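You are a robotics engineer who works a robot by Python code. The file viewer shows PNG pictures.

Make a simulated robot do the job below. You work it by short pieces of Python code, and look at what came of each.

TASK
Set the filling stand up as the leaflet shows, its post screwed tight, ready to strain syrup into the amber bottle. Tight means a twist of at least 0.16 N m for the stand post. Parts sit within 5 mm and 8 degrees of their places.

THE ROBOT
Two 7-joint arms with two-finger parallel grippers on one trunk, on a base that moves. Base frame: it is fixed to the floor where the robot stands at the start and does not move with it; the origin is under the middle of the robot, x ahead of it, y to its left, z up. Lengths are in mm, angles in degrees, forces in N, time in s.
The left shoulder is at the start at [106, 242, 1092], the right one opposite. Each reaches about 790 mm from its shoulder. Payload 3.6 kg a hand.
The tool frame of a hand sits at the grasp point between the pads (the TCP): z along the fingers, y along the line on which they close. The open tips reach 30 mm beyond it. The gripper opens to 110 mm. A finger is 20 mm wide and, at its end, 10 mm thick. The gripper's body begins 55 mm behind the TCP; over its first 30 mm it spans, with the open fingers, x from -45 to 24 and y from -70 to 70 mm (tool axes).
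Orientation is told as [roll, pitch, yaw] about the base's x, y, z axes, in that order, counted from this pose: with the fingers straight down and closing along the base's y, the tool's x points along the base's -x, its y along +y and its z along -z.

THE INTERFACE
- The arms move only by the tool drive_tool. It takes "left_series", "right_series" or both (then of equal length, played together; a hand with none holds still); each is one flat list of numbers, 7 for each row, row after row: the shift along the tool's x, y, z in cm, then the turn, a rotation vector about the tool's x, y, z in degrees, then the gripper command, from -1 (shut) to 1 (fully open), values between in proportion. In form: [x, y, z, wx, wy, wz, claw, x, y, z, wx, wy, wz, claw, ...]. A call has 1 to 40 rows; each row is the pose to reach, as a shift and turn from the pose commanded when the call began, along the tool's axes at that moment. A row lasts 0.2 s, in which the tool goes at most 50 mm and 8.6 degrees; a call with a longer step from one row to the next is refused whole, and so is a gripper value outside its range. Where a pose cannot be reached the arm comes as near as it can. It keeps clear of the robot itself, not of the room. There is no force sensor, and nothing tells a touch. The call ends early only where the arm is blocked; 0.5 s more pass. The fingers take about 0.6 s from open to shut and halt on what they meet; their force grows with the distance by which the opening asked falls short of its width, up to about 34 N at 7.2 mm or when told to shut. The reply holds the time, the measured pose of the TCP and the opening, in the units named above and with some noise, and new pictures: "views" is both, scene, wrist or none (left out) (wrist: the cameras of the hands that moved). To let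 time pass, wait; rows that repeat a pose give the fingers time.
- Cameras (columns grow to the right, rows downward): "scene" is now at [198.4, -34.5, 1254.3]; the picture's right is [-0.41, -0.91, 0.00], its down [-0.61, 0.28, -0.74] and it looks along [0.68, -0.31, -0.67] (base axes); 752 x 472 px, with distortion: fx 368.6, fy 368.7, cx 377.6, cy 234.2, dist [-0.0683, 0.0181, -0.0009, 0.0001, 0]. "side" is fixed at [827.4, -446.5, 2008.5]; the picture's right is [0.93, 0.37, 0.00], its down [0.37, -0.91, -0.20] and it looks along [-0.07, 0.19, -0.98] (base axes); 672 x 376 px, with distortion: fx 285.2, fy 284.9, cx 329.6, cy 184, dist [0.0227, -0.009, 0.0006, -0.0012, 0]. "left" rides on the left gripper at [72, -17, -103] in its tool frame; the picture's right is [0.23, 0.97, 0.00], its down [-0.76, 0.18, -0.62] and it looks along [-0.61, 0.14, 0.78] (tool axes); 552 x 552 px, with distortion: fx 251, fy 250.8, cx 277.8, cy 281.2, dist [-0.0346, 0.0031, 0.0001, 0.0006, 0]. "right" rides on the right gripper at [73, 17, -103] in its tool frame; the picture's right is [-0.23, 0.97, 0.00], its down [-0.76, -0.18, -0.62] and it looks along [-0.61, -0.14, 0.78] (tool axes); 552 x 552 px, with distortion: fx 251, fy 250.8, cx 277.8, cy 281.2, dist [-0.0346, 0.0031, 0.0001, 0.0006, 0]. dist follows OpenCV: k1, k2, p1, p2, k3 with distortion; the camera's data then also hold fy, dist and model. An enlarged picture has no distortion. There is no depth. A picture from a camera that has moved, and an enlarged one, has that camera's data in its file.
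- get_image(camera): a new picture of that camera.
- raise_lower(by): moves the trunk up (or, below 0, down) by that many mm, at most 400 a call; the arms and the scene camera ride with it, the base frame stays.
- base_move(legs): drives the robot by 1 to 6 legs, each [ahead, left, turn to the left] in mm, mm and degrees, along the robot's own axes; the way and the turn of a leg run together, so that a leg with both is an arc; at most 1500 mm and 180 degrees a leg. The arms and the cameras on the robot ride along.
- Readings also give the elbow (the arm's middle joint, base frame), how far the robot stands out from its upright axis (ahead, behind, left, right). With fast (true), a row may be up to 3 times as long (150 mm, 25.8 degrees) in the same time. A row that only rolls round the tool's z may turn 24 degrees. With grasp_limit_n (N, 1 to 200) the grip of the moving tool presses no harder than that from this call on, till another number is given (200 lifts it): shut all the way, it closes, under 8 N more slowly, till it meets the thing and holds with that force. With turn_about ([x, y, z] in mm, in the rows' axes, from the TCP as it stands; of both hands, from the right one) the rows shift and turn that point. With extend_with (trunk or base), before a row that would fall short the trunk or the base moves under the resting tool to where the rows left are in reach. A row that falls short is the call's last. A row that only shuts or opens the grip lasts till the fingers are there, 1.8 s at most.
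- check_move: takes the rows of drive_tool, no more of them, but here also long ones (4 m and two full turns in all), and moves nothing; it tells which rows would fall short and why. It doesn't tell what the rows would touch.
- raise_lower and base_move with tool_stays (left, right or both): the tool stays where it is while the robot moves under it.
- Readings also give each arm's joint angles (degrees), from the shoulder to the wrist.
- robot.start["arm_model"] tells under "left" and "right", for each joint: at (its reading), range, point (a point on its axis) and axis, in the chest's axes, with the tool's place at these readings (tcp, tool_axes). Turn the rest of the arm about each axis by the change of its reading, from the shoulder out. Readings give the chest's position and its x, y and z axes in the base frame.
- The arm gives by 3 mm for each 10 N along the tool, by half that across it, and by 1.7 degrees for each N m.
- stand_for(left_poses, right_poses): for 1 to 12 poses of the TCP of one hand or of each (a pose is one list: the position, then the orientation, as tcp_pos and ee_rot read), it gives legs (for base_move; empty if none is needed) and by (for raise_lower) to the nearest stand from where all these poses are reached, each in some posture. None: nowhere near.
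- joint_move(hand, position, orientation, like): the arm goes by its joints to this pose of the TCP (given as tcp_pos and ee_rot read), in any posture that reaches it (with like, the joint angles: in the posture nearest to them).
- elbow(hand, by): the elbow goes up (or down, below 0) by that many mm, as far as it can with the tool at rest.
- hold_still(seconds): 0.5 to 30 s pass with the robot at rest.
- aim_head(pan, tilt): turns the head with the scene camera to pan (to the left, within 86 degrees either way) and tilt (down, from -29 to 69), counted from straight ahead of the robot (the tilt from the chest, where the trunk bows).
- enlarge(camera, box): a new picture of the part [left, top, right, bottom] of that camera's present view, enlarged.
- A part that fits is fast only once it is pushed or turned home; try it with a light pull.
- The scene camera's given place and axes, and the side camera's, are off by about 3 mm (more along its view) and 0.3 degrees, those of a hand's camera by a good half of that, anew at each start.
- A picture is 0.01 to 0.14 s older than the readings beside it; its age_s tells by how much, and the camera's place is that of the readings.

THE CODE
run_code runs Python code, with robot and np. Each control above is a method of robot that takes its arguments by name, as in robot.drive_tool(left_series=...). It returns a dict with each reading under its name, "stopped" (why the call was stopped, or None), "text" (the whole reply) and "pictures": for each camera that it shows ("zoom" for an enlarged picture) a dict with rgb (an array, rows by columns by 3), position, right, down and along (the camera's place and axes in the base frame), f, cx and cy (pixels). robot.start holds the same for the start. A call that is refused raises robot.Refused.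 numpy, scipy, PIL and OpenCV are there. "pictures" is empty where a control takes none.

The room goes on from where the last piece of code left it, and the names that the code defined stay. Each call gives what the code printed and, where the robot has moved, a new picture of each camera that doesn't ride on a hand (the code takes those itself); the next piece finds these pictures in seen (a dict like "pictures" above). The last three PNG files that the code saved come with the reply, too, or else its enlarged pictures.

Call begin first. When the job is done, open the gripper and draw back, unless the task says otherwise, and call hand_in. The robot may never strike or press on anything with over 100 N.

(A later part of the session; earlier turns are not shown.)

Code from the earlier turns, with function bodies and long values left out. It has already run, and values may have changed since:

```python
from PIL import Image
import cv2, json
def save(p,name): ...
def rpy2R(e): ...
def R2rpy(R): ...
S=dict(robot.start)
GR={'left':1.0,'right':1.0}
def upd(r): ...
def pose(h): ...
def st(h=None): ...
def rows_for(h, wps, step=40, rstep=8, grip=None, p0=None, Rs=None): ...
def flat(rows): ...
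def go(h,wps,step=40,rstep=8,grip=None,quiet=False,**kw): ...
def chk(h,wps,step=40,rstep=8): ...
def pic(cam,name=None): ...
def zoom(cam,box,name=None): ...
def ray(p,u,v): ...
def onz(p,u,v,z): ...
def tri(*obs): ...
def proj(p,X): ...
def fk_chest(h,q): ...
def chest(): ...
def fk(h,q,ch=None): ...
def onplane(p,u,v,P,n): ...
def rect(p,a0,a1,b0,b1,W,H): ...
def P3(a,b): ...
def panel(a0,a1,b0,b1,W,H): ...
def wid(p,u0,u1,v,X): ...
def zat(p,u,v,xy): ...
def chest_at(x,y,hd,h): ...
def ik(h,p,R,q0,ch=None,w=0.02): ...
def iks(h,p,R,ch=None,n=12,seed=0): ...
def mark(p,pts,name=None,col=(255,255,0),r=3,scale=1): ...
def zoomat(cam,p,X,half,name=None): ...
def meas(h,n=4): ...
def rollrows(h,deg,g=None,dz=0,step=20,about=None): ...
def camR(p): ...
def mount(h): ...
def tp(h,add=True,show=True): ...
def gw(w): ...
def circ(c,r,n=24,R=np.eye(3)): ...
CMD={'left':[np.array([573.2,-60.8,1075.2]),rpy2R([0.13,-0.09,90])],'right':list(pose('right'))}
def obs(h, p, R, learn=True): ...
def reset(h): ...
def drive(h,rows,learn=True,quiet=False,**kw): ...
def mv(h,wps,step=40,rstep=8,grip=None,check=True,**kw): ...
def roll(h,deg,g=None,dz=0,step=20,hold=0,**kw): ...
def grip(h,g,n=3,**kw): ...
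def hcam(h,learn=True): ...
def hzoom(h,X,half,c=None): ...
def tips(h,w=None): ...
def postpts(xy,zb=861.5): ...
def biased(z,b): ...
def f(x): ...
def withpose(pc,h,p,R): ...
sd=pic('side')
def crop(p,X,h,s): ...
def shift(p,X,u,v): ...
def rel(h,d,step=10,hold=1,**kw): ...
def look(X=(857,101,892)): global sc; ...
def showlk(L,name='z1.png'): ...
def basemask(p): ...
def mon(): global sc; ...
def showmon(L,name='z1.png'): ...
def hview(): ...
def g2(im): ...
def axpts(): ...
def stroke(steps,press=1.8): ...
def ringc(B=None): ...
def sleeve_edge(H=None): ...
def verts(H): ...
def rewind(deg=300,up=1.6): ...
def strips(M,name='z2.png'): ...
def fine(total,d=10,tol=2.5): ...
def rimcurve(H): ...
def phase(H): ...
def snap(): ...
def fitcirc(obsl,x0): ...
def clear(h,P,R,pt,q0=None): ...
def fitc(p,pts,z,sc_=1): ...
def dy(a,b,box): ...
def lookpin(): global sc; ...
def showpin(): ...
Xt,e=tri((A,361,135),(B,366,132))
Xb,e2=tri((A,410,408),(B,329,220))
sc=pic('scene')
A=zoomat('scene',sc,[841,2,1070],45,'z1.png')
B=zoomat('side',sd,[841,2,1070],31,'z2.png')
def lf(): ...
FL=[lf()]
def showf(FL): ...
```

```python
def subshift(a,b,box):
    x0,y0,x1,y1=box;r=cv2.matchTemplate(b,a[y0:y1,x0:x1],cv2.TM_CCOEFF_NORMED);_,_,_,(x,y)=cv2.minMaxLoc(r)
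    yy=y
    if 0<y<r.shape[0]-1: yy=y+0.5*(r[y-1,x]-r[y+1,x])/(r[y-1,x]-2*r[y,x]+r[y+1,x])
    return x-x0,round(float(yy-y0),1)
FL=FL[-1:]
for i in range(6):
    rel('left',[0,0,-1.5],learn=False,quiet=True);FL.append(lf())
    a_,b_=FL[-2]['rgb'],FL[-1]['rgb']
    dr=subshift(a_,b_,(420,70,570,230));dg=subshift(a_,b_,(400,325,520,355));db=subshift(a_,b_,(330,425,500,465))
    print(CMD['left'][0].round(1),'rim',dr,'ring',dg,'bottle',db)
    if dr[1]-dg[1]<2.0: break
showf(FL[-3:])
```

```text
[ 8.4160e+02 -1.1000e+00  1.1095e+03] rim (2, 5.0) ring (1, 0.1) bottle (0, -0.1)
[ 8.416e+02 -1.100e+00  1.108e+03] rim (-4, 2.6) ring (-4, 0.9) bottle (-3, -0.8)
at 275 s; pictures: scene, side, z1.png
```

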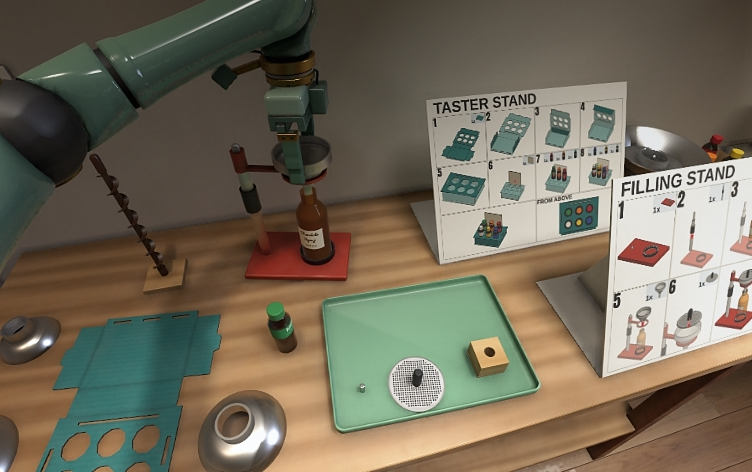

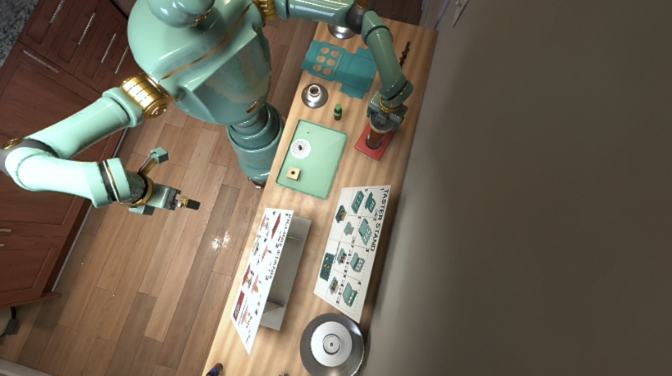

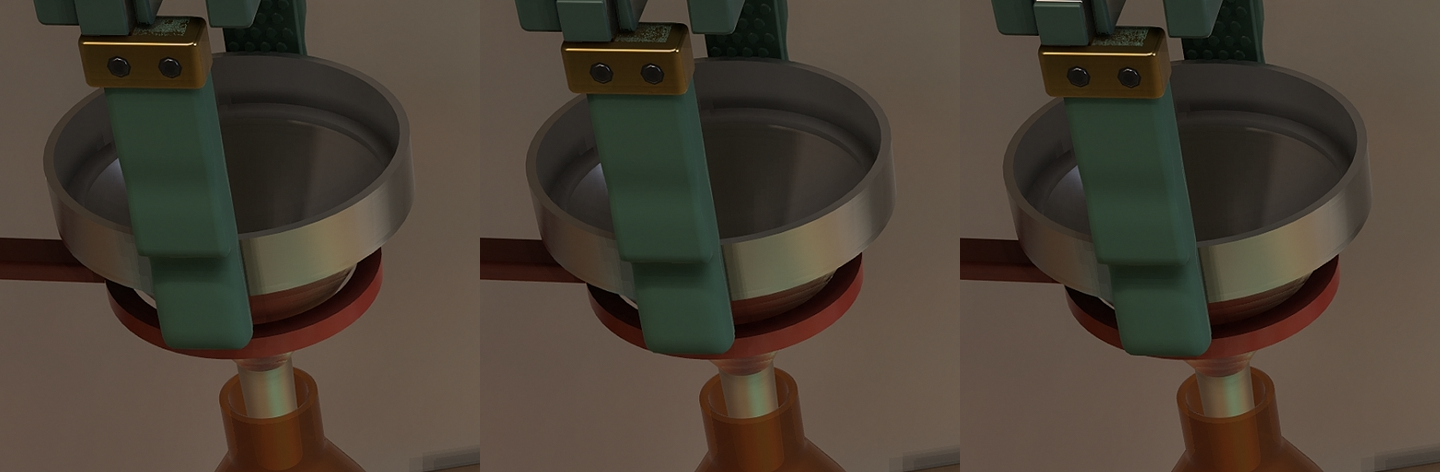

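```python
rel('left',[0,0,0.3],learn=False,quiet=True)
drive('left',[[0,0,0,0,0,0,gw(w)] for w in(93,96,100,105,110,110)],learn=False)
FL=FL[-1:]+[lf()]
mv('left',[(CMD['left'][0]+[0,0,35],None)],step=8)
mv('left',[([841.6,-0.5,1200],None),(None,None)],step=20)
FL.append(lf());showf(FL)
UV=[hzoom('left',[841.5,-0.5,1090],90)]
roll('left',-90,hold=2)
UV.append(hzoom('left',[841.5,-0.5,1090],90))
pts=np.vstack([circ([841.5,-0.5,1102],46),circ([841.5,-0.5,1035],5,8)])
Image.fromarray(np.hstack([mark(z,pts,r=1) for z in UV])).save('z2.png')
```

```text
left cmd [ 8.4160e+02 -1.1000e+00  1.1083e+03] [ -0.  -0. -99.] read-cmd [0.6 0.1 0.9] [ 0.1  -0.04  0.09] w 110.0 q [  97.   34.  -79.   69.  131. -126.    2.] t 276.6
left cmd [ 841.6   -1.2 1143.2] [ -0.  -0. -99.] read-cmd [ 0.  -1.1 -1. ] [-0.   -0.02  0.09] w 110.0 q [ 101.   33.  -80.   67.  136. -130.    4.] t 277.9
left cmd [ 8.4160e+02 -3.0000e-01  1.1998e+03] [ -0.   0. -99.] read-cmd [ 0.3  2.4 -2.3] [ 0.1  -0.03  0.08] w 110.0 q [ 109.   31.  -83.   62.  145. -137.    7.] t 279.2
left cmd [ 8.4150e+02 -1.0000e-01  1.1997e+03] [ 0.  0. -9.] read-cmd [-1.1  0.  -0.7] [0.   0.09 0.07] w 110.0 q [ 120.   30. -106.   62.  150. -119.   83.] t 280.6
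at 281 s; pictures: scene, side, z1.png, z2.png
```

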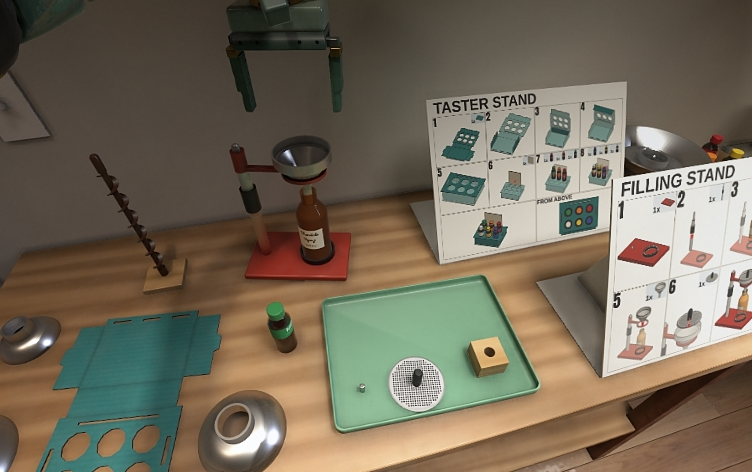

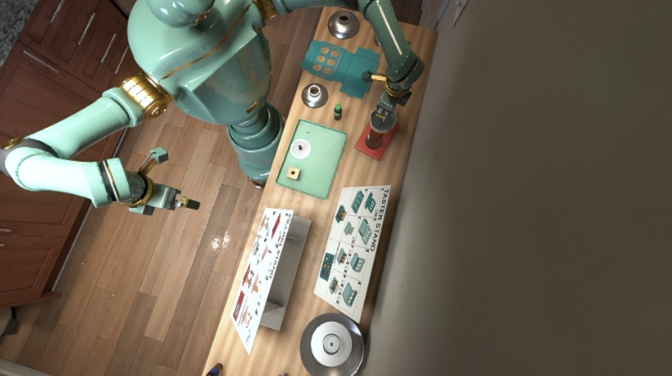

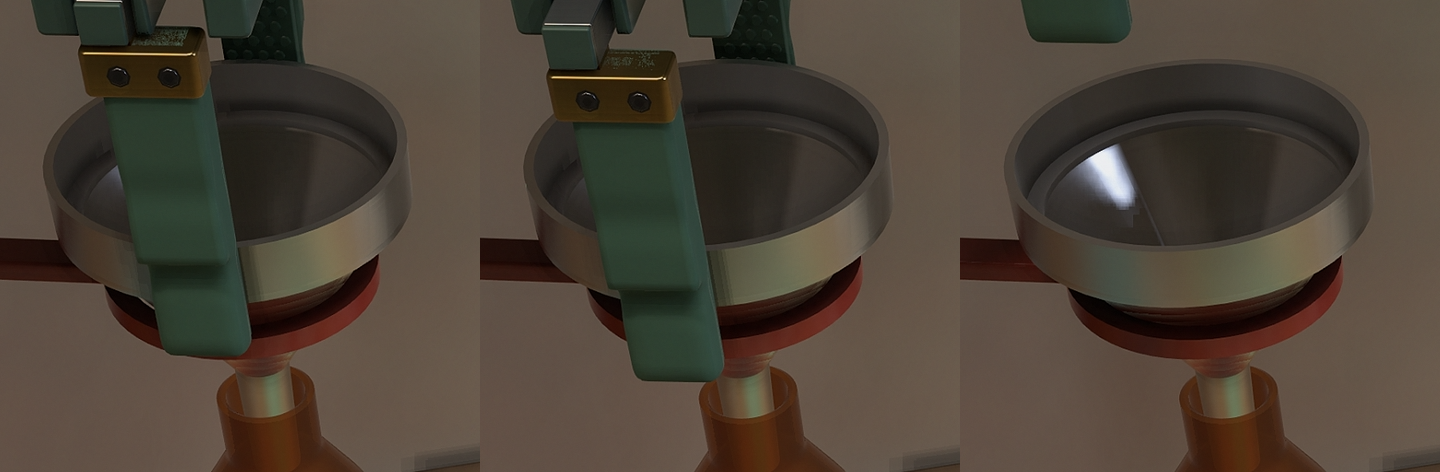

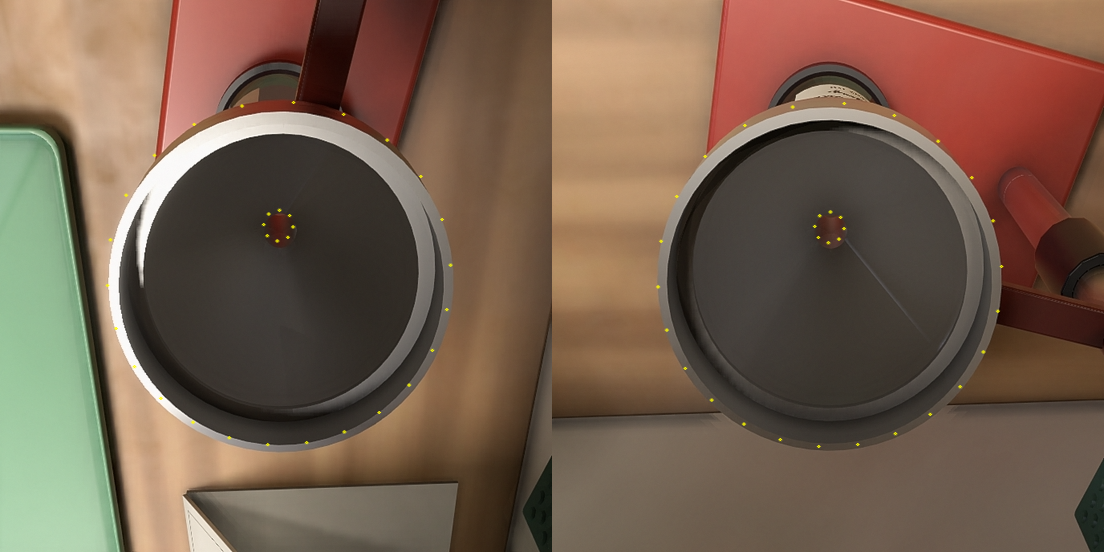

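```python
print(fitc(UV[0],[(108,282),(453,285),(282,111),(280,451)],1103),fitc(UV[1],[(106,280),(449,280),(278,108),(277,451)],1103))
mv('left',[([740,-60,1200],None,gw(34)),([600,-137,1100],[0,0,-9]),([568.5,-137.6,990],None),(None,None)],step=30)
grip('left',GR['left'],n=2)
KV=[hzoom('left',[568.5,-137.6,880],70)]
roll('left',90,hold=2)
KV.append(hzoom('left',[568.5,-137.6,880],70))
pts=np.vstack([circ([568.5,-137.6,864],41),circ([568.5,-137.6,898],5,8)])
Image.fromarray(np.hstack([mark(z,pts,r=1,col=(255,0,0)) for z in KV])).save('z1.png')
```

```text
(array([842.19,  -2.2 ,  46.11]), array([ 0.15,  0.15, -0.16, -0.13])) (array([ 8.4254e+02, -3.6000e-01,  4.5940e+01]), array([-0.1 , -0.1 ,  0.12,  0.09]))
left cmd [ 568.6 -137.6  990. ] [ 0.  0. -9.] read-cmd [ 1.5  0.5 -0.4] [0.02 0.1  0.  ] w 35.2 q [ 106.   15. -113.  110.  116.  -80.  128.] t 284.1
left cmd [ 568.7 -137.6  989.9] [ 0.  0. -9.] read-cmd [ 1.4 -0.  -1.3] [ 0.01  0.09 -0.  ] w 34.1 q [ 106.   15. -113.  110.  116.  -80.  128.] t 284.8
left cmd [ 568.8 -137.7  989.7] [ -0.  -0. -99.] read-cmd [ 0.4 -1.8 -0.7] [ 0.11 -0.03 -0.1 ] w 34.1 q [  96.   18. -102.  110.  115.  -94.   43.] t 286.3
at 286 s; pictures: scene, side, z1.png
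```

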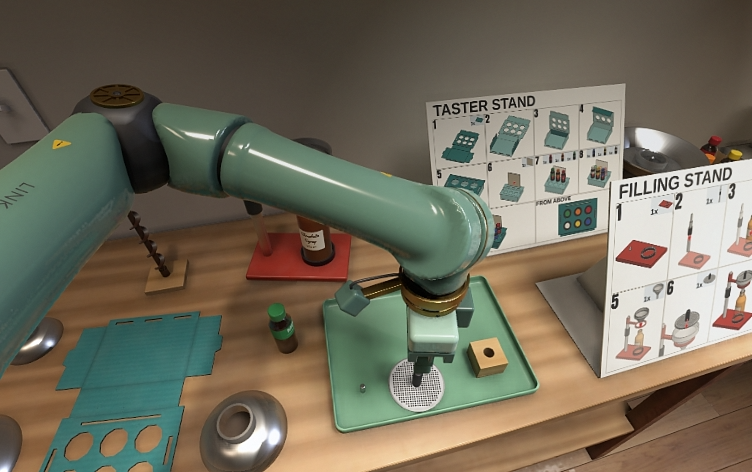

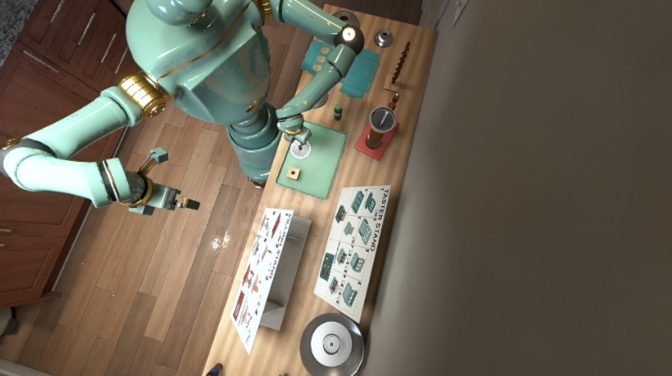

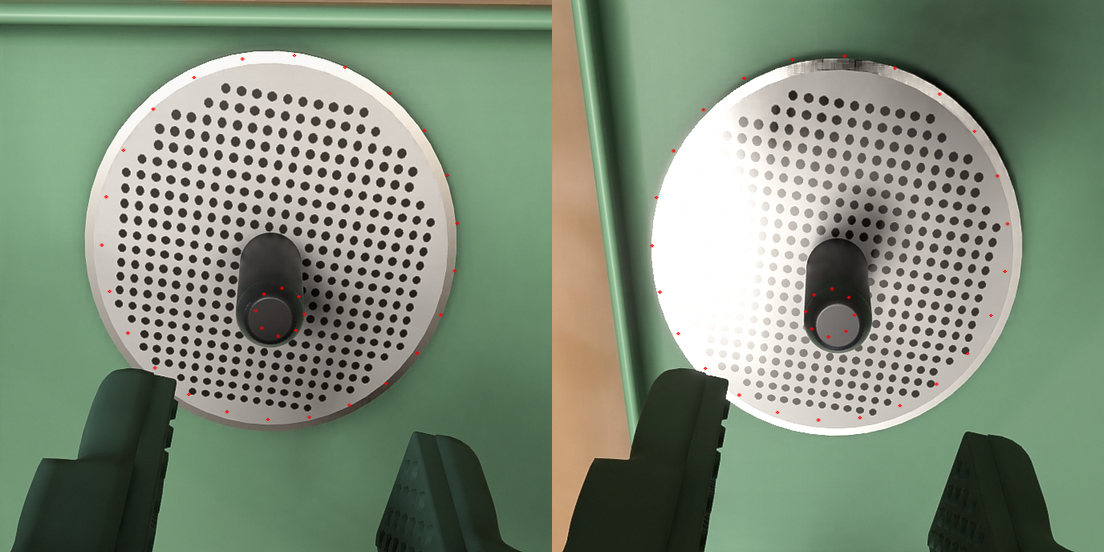

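```python
KN,e=tri((KV[0],270,319),(KV[1],286,325));print(KN,e)
for z_ in(865,868): print(z_,fitc(KV[0],[(85,238),(456,242),(272,51),(270,430)],z_),fitc(KV[1],[(100,245),(470,247),(286,59),(285,435)],z_))
print('bore',fitc(UV[0],[(119,285),(443,285),(281,443)],1103),fitc(UV[1],[(116,282),(439,282),(278,121),(277,443)],1103))
print('ledge',[fitc(UV[1],[(141,270),(416,270),(278,132),(278,407)],z_)[0] for z_ in(1085,1090)])
mv('left',[([KN[0],KN[1],940],[0,0,-99]),(None,None),(None,None)],step=18)
z=hzoom('left',[KN[0],KN[1],890],60);mark(z,np.vstack([circ(KN,5,8),tips('left')]),'z1.png',r=1,col=(255,0,0));KZ=z
```

```text
[ 570.2 -139.6  898.5] [0.3 0.3]
865 (array([ 569.53, -139.53,   42.64]), array([ 0.02,  0.02, -0.02, -0.01])) (array([ 570.36, -139.65,   42.65]), array([ 0.04,  0.04, -0.05, -0.04]))
868 (array([ 568.55, -139.58,   42.08]), array([ 0.02,  0.02, -0.02, -0.01])) (array([ 570.27, -138.66,   42.09]), array([ 0.04,  0.04, -0.05, -0.04]))
bore (array([842.29,  -1.88,  43.45]), array([-0., -0., -0.])) (array([ 8.4244e+02, -3.7000e-01,  4.3250e+01]), array([-0.05, -0.05,  0.06,  0.04]))
ledge [array([8.4369e+02, 5.0000e-02, 3.9430e+01]), array([ 8.4195e+02, -1.0000e-01,  3.8520e+01])]
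left cmd [ 570.2 -139.7  939.9] [  0.   0. -99.] read-cmd [ 0.2 -0.8 -1. ] [0. 0. 0.] w 34.1 q [  89.   17. -104.  106.  107.  -92.   42.] t 287.4
at 287 s; pictures: scene, side, z1.png
```

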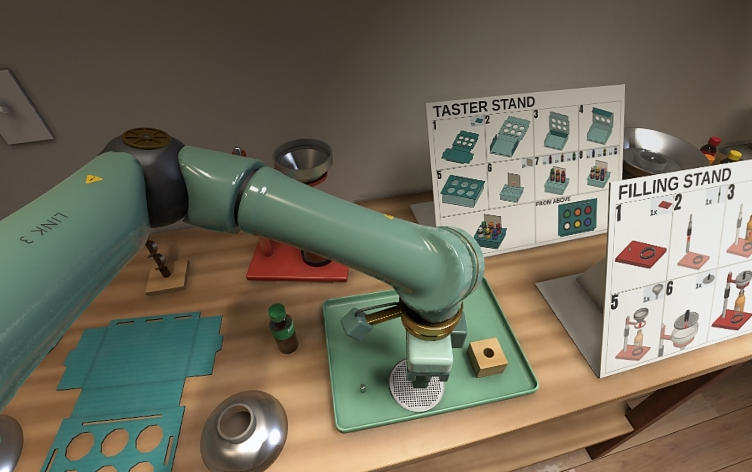

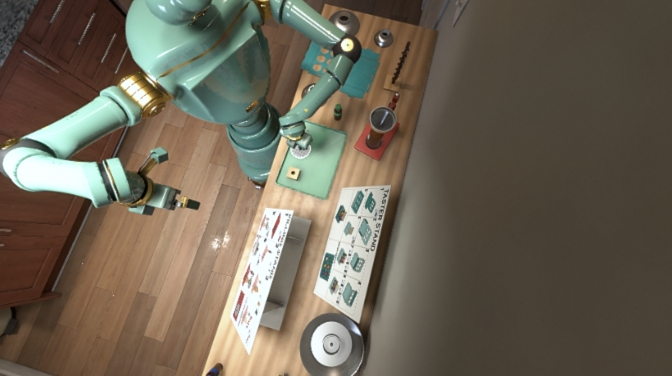

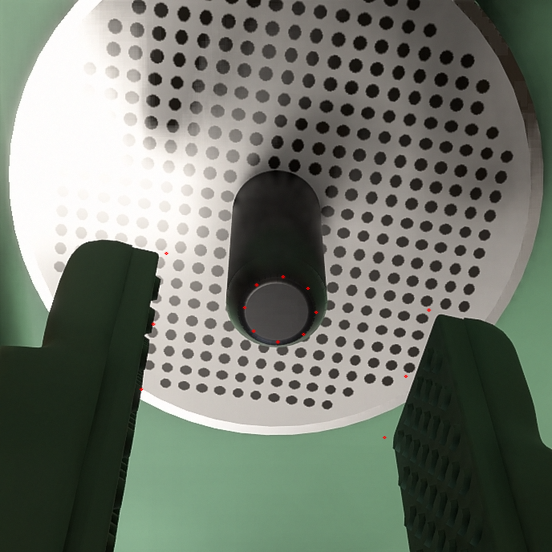

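```python
g_=onz(KV[1],379,118,865)-onz(KV[1],241,95,865);GA=np.degrees(np.arctan2(g_[1],g_[0]));print('grid',GA)
mv('left',[([KN[0],KN[1]-0.1,902],None),(None,None),(None,None)],step=10)
grip('left',-1,n=4,grasp_limit_n=22)
ZG=CMD['left'][0][2];print(ZG)
rel('left',[0,0,25],step=6)
mv('left',[([600,-130,1040],None),(None,None)],step=25)
p=CMD['left'][0];z=hzoom('left',p+[0,0,-37],105);mark(z,circ(p+[0,0,865-ZG],42.5),'z1.png',r=1,col=(255,0,0),scale=2);DZ=z;DP=p.copy()
```

```text
grid -4.3760921421429915
left cmd [ 570.1 -139.7  902. ] [ -0.  -0. -99.] read-cmd [-1.3  0.  -0.7] [ 0.  -0.   0.1] w 34.1 q [  84.   16. -105.  104.  101.  -89.   40.] t 288.7
left cmd [ 570.  -139.7  901.9] [ -0.  -0. -99.] read-cmd [-1.  -0.1 -0.2] [0.02 0.09 0.09] w 13.1 q [  84.   16. -105.  103.  101.  -89.   40.] t 290.5
901.9321428571429
left cmd [ 570.1 -139.7  927. ] [ -0.  -0. -99.] read-cmd [ 0.3 -0.3  0.7] [0.02 0.09 0.08] w 13.1 q [  88.   17. -104.  105.  105.  -91.   41.] t 291.8
left cmd [ 600.  -129.8 1040.2] [ -0.  -0. -99.] read-cmd [-0.5  3.5  2.4] [0.03 0.18 0.08] w 13.1 q [102.  22. -99. 109. 124. -98.  39.] t 293.3
at 293 s; pictures: scene, side, z1.png
```

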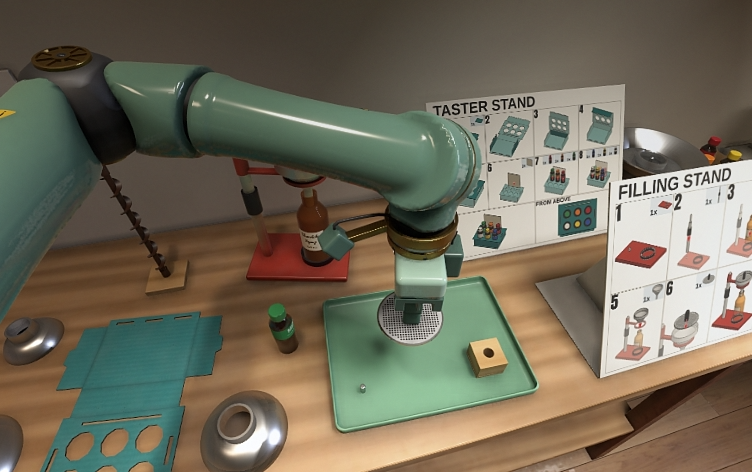

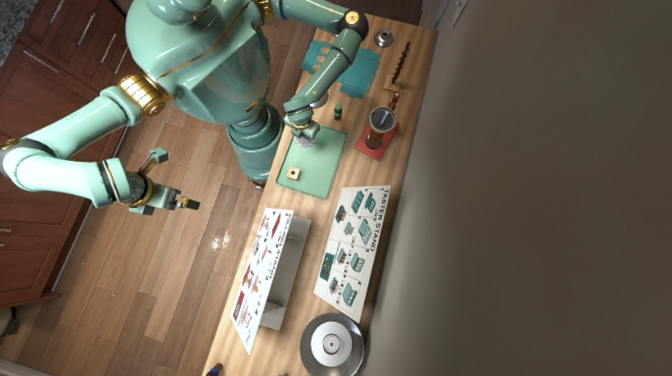

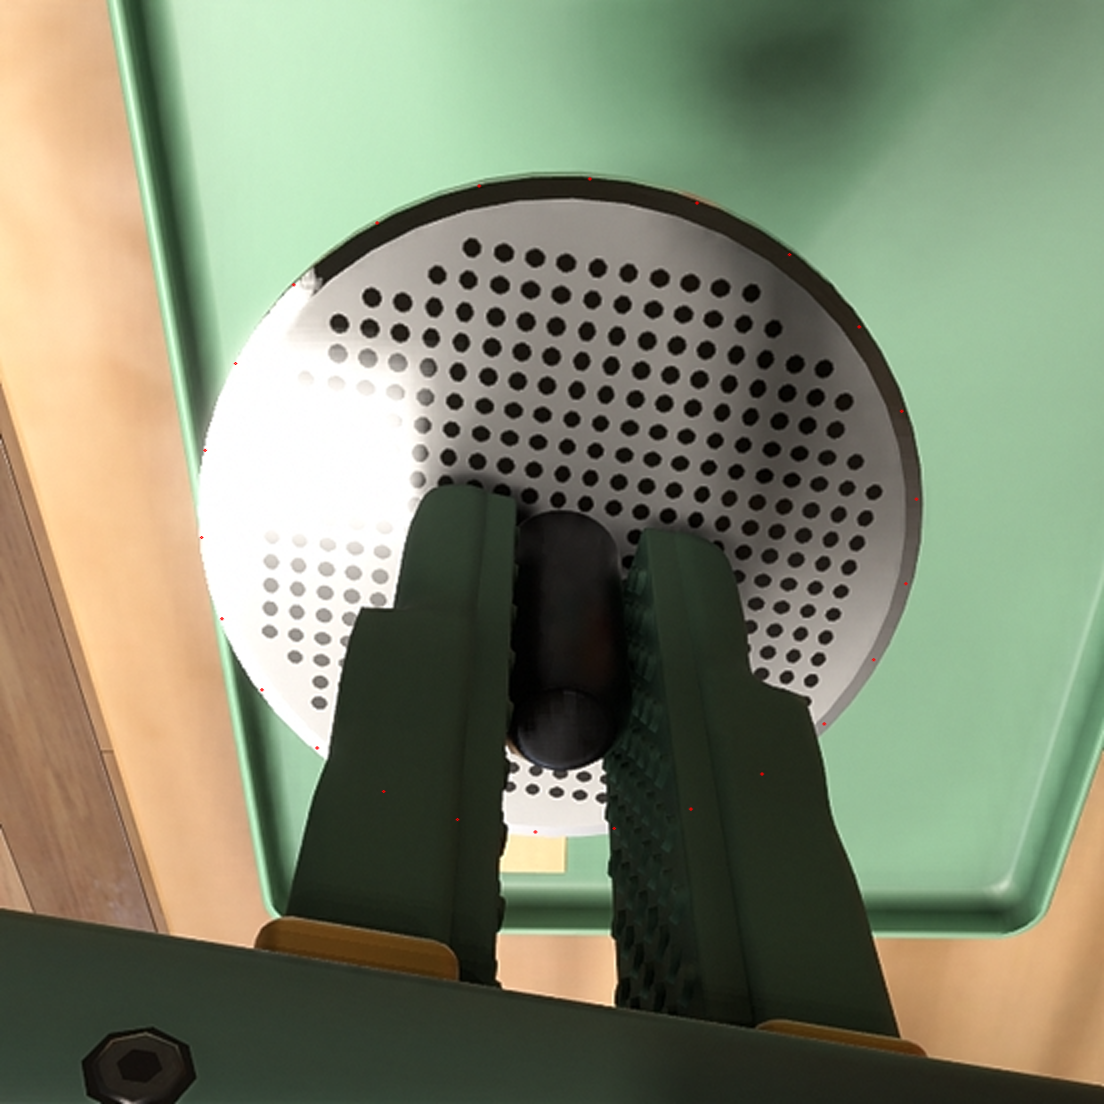

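```python
mv('left',[([660,-90,1150],None),([740,-50,1180],[0,0,-103.6]),([842.3,-1,1180],None),(None,None)],step=25)
mv('left',[([842.3,-1,1160],None),(None,None)],step=10)
mv('left',[([842.3,-1,1148],None),(None,None),(None,None)],step=6)
def ld():
    p=CMD['left'][0];c=hcam('left',learn=False);z=hzoom('left',p+[0,0,-37],105,c);return z,lf()
z,A=ld();p=CMD['left'][0]
mark(z,circ([p[0],p[1],1103],46),'z1.png',r=1,col=(255,0,0),scale=2);save(A,'z2.png')
```

```text
left cmd [ 842.5   -1.2 1180.1] [  -0.     0.  -103.6] read-cmd [ 2.3 -2.5  1.9] [ 0.02  0.1  -0.1 ] w 13.1 q [ 110.   31.  -92.   62.  143. -126.   -5.] t 296.9
left cmd [ 8.4220e+02 -1.0000e+00  1.1601e+03] [  -0.    -0.  -103.6] read-cmd [-1.  -0.4  1.4] [-0.08  0.11  0.01] w 13.1 q [ 108.   33.  -91.   66.  140. -123.   -6.] t 297.9
left cmd [ 8.4230e+02 -1.1000e+00  1.1479e+03] [  -0.    -0.  -103.6] read-cmd [ 0.4 -0.8 -0.9] [-0.07  0.11  0.01] w 13.1 q [ 106.   33.  -91.   66.  138. -121.   -7.] t 299.0
at 299 s; pictures: scene, side, z1.png, z2.png
```

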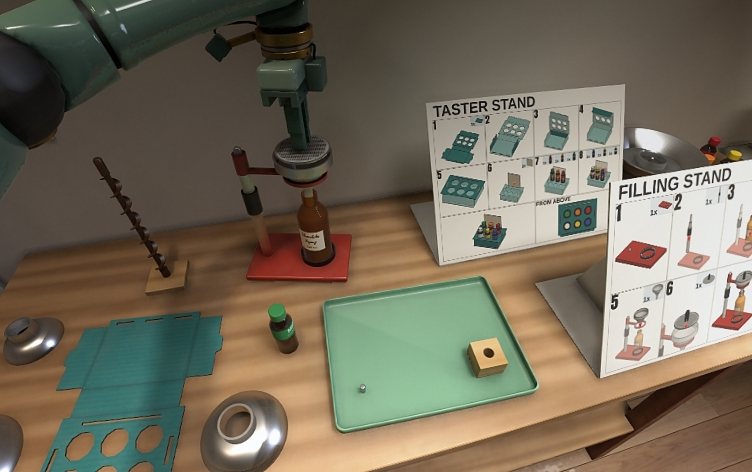

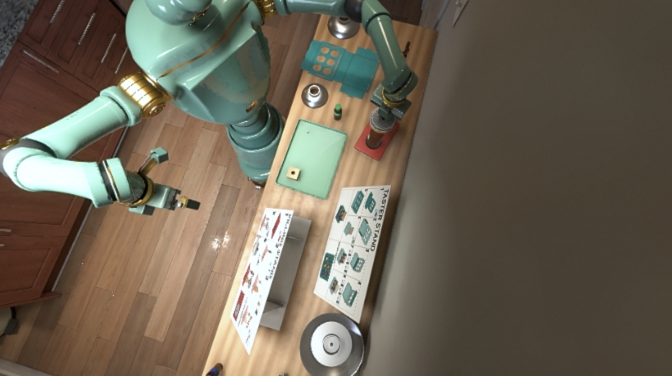

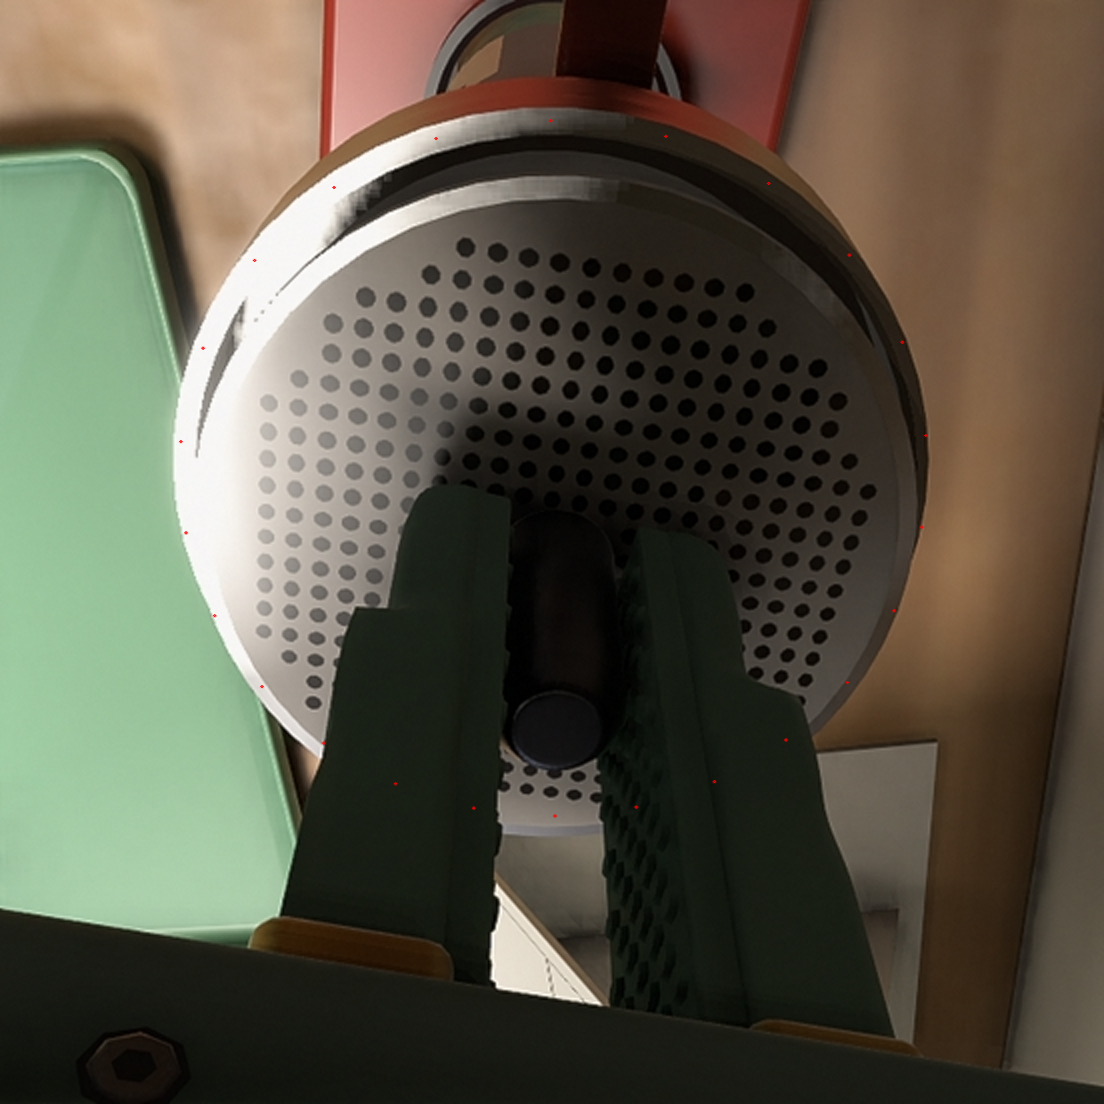

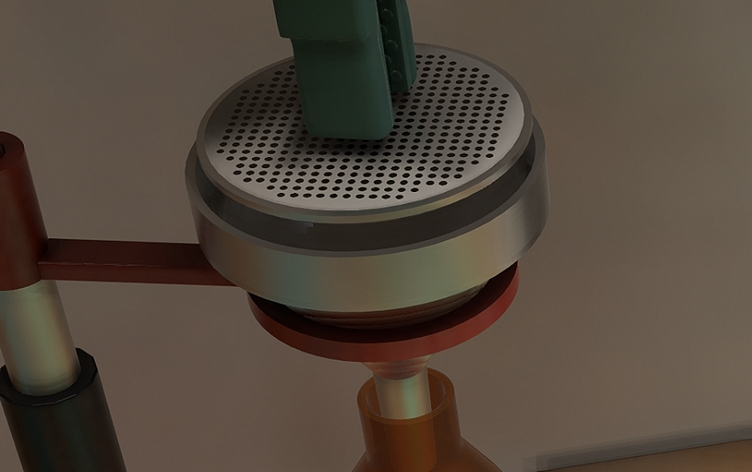

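```python
rel('left',[-0.2,0.8,-4.5],hold=2,learn=False)
z,A=ld();Image.fromarray(cv2.resize(z['rgb'][30:430],None,fx=2,fy=2,interpolation=cv2.INTER_CUBIC)).save('z1.png')
Image.fromarray(cv2.resize(A['rgb'][20:330,160:580],None,fx=2.5,fy=2.5,interpolation=cv2.INTER_CUBIC)).save('z2.png')
```

```text
left cmd [ 8.4210e+02 -3.0000e-01  1.1434e+03] [  -0.    -0.  -103.6] read-cmd [-1.2 -1.6 -0.1] [-0.06  0.1   0.01] w 13.1 q [ 106.   34.  -91.   67.  138. -121.   -6.] t 299.7
at 300 s; pictures: scene, side, z1.png, z2.png
```

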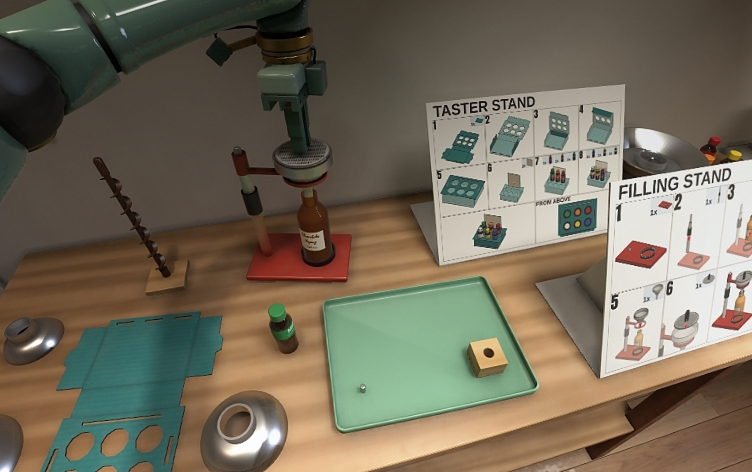

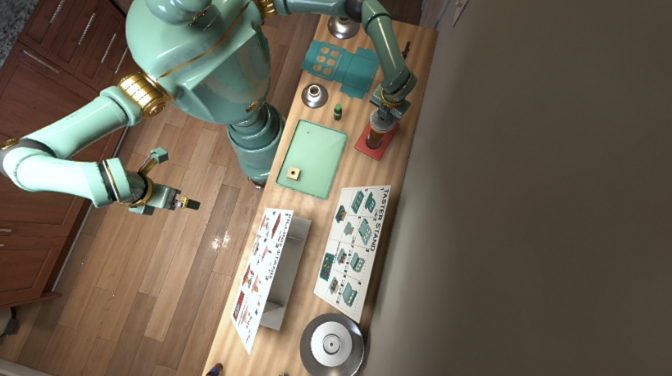

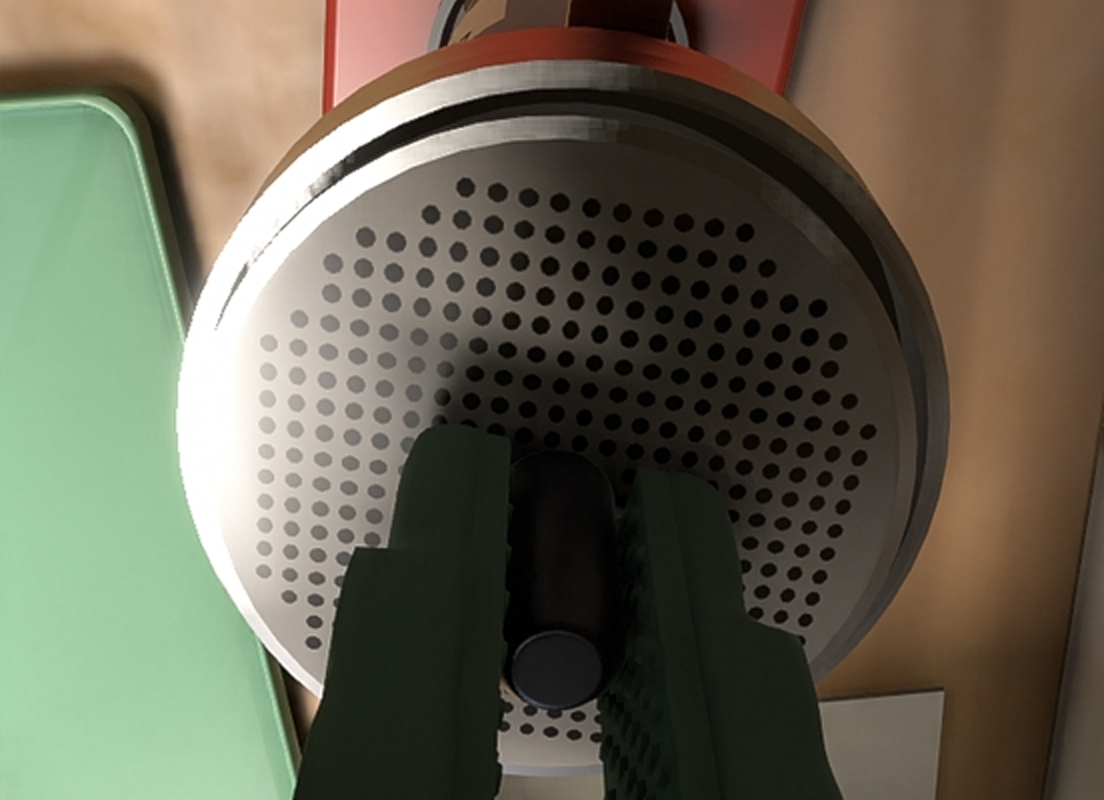

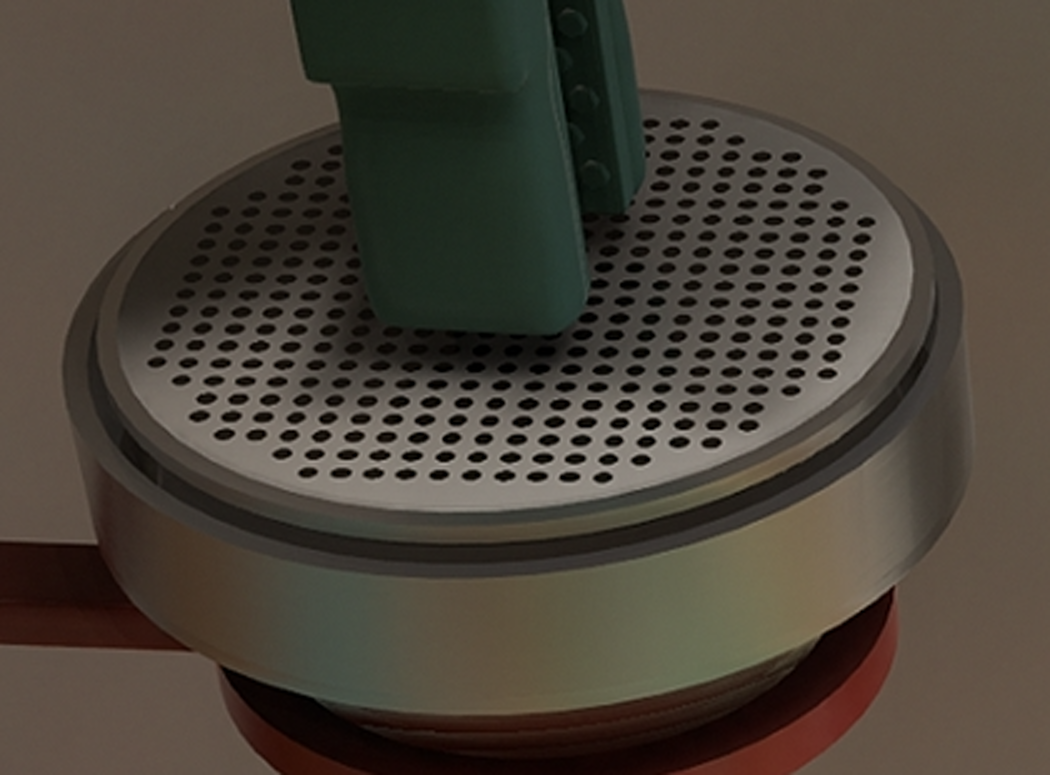

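```python
rel('left',[0.9,0.8,0],hold=2,learn=False)
def showd():
    z,A=ld();Image.fromarray(cv2.resize(z['rgb'][30:430],None,fx=2,fy=2,interpolation=cv2.INTER_CUBIC)).save('z1.png')
    Image.fromarray(cv2.resize(A['rgb'][20:330,160:580],None,fx=2.5,fy=2.5,interpolation=cv2.INTER_CUBIC)).save('z2.png');return z,A
z,A=showd()
```

```text
left cmd [8.4300e+02 5.0000e-01 1.1434e+03] [  -0.    -0.  -103.6] read-cmd [-1.4 -2.5  0.1] [-0.06  0.1   0.01] w 13.1 q [ 106.   34.  -91.   67.  138. -121.   -7.] t 300.4
at 300 s; pictures: scene, side, z1.png, z2.png
```

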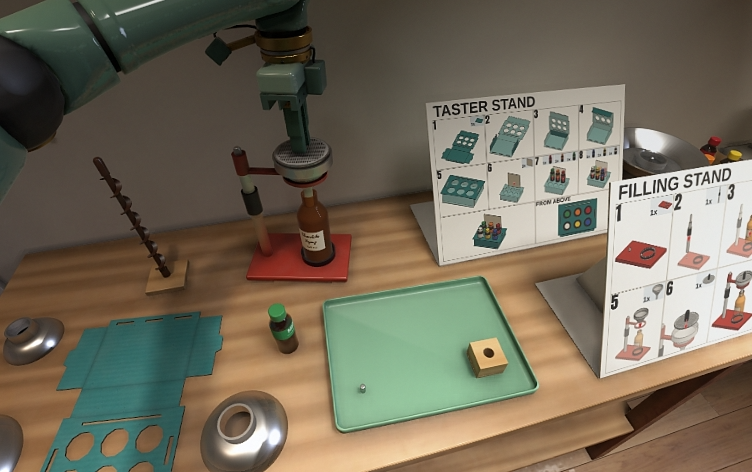

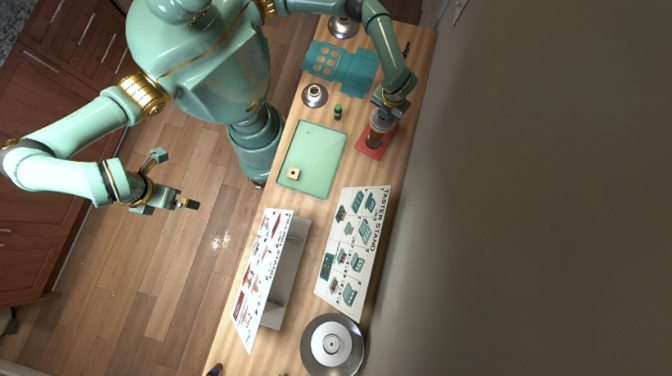

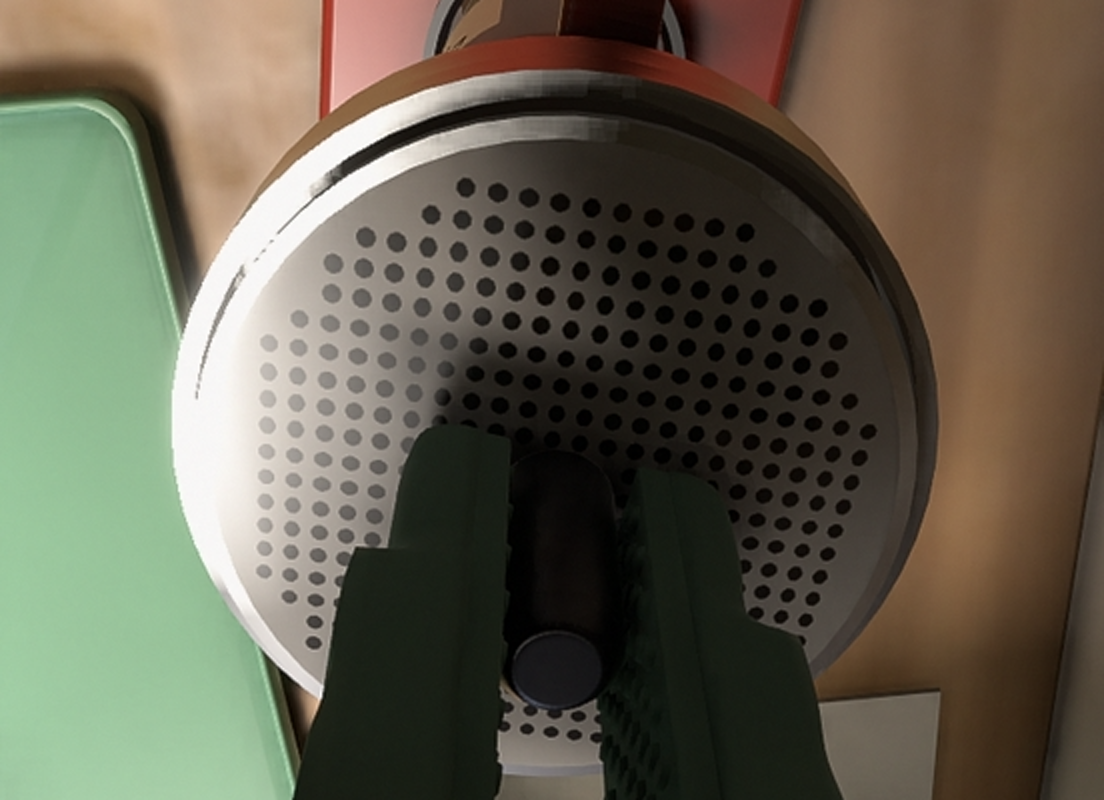

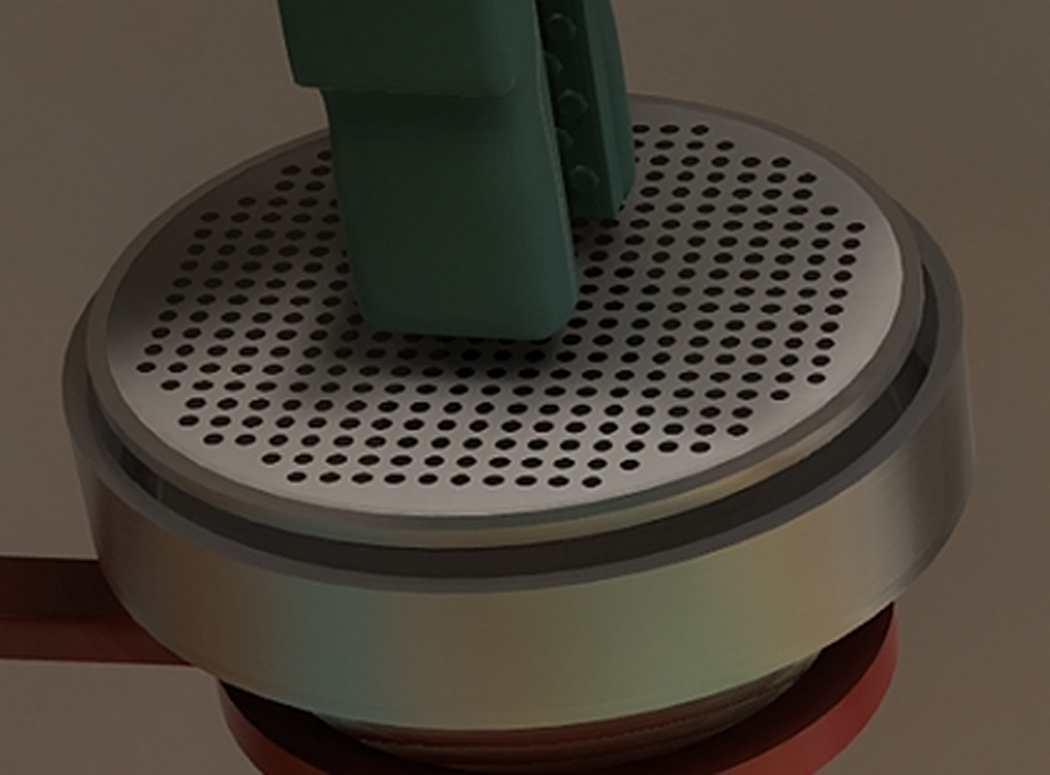

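```python
FL=[A]
def track(a_,b_):
    return dict(finger=subshift(a_,b_,(280,30,420,80)) ,rim=subshift(a_,b_,(420,225,560,300)),bottle=subshift(a_,b_,(330,425,500,465)))
for dz in(-3,-3,-4):
    rel('left',[0,0,dz],step=2,learn=False,quiet=True);FL.append(lf());t=track(FL[-2]['rgb'],FL[-1]['rgb']);print(CMD['left'][0].round(1),t)
    if abs(t['rim'][1]-t['bottle'][1])>2: break
showf(FL[-3:])
```

```text
[8.4300e+02 5.0000e-01 1.1404e+03] {'finger': (-1, 6.1), 'rim': (0, -1.0), 'bottle': (0, -0.0)}
[8.4300e+02 5.0000e-01 1.1374e+03] {'finger': (0, 12.7), 'rim': (0, -2.9), 'bottle': (0, -0.1)}
at 302 s; pictures: scene, side, z1.png
```

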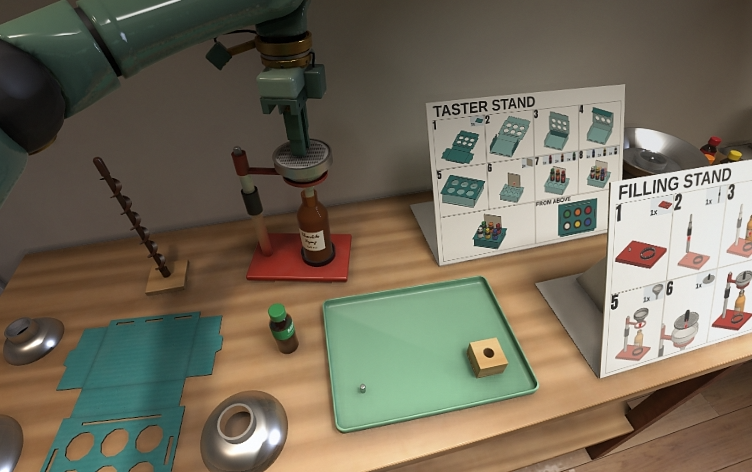

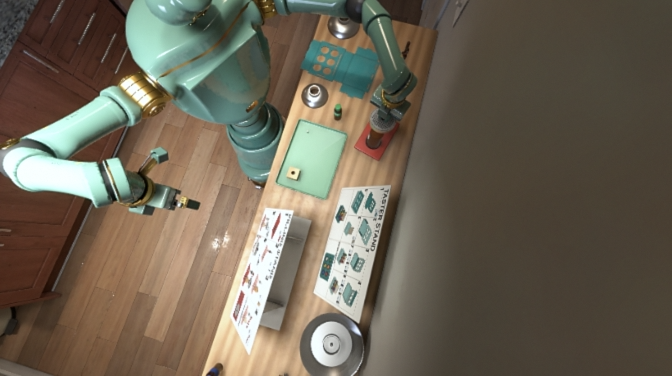

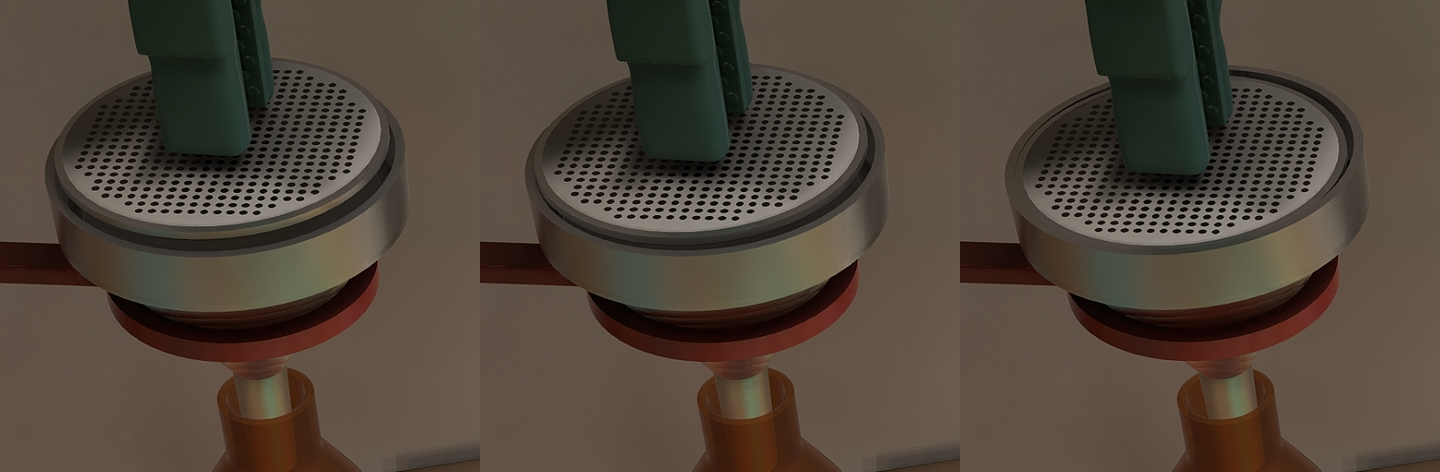

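```python
def track(a_,b_,off):
    o=int(off)
    return dict(finger=subshift(a_,b_,(270,45+o,420,100+o)),rim=subshift(a_,b_,(400,280,530,345)),bottle=subshift(a_,b_,(330,425,500,465)))
FL=FL[-1:];off=0
for dz in(-4,-2,-1.5,-1.5,-1.5,-1.5):
    rel('left',[0,0,dz],step=2,learn=False,quiet=True);FL.append(lf());t=track(FL[-2]['rgb'],FL[-1]['rgb'],off);off+=t['finger'][1];print(CMD['left'][0].round(1),t)
    if t['rim'][1]-t['bottle'][1]>1.0 or t['finger'][1]-t['bottle'][1]<-dz*1.7: break
showf(FL[-3:])
```

```text
[8.4300e+02 5.0000e-01 1.1334e+03] {'finger': (1, -6.3), 'rim': (0, -5.8), 'bottle': (0, -6.0)}
at 303 s; pictures: scene, side, z1.png
```

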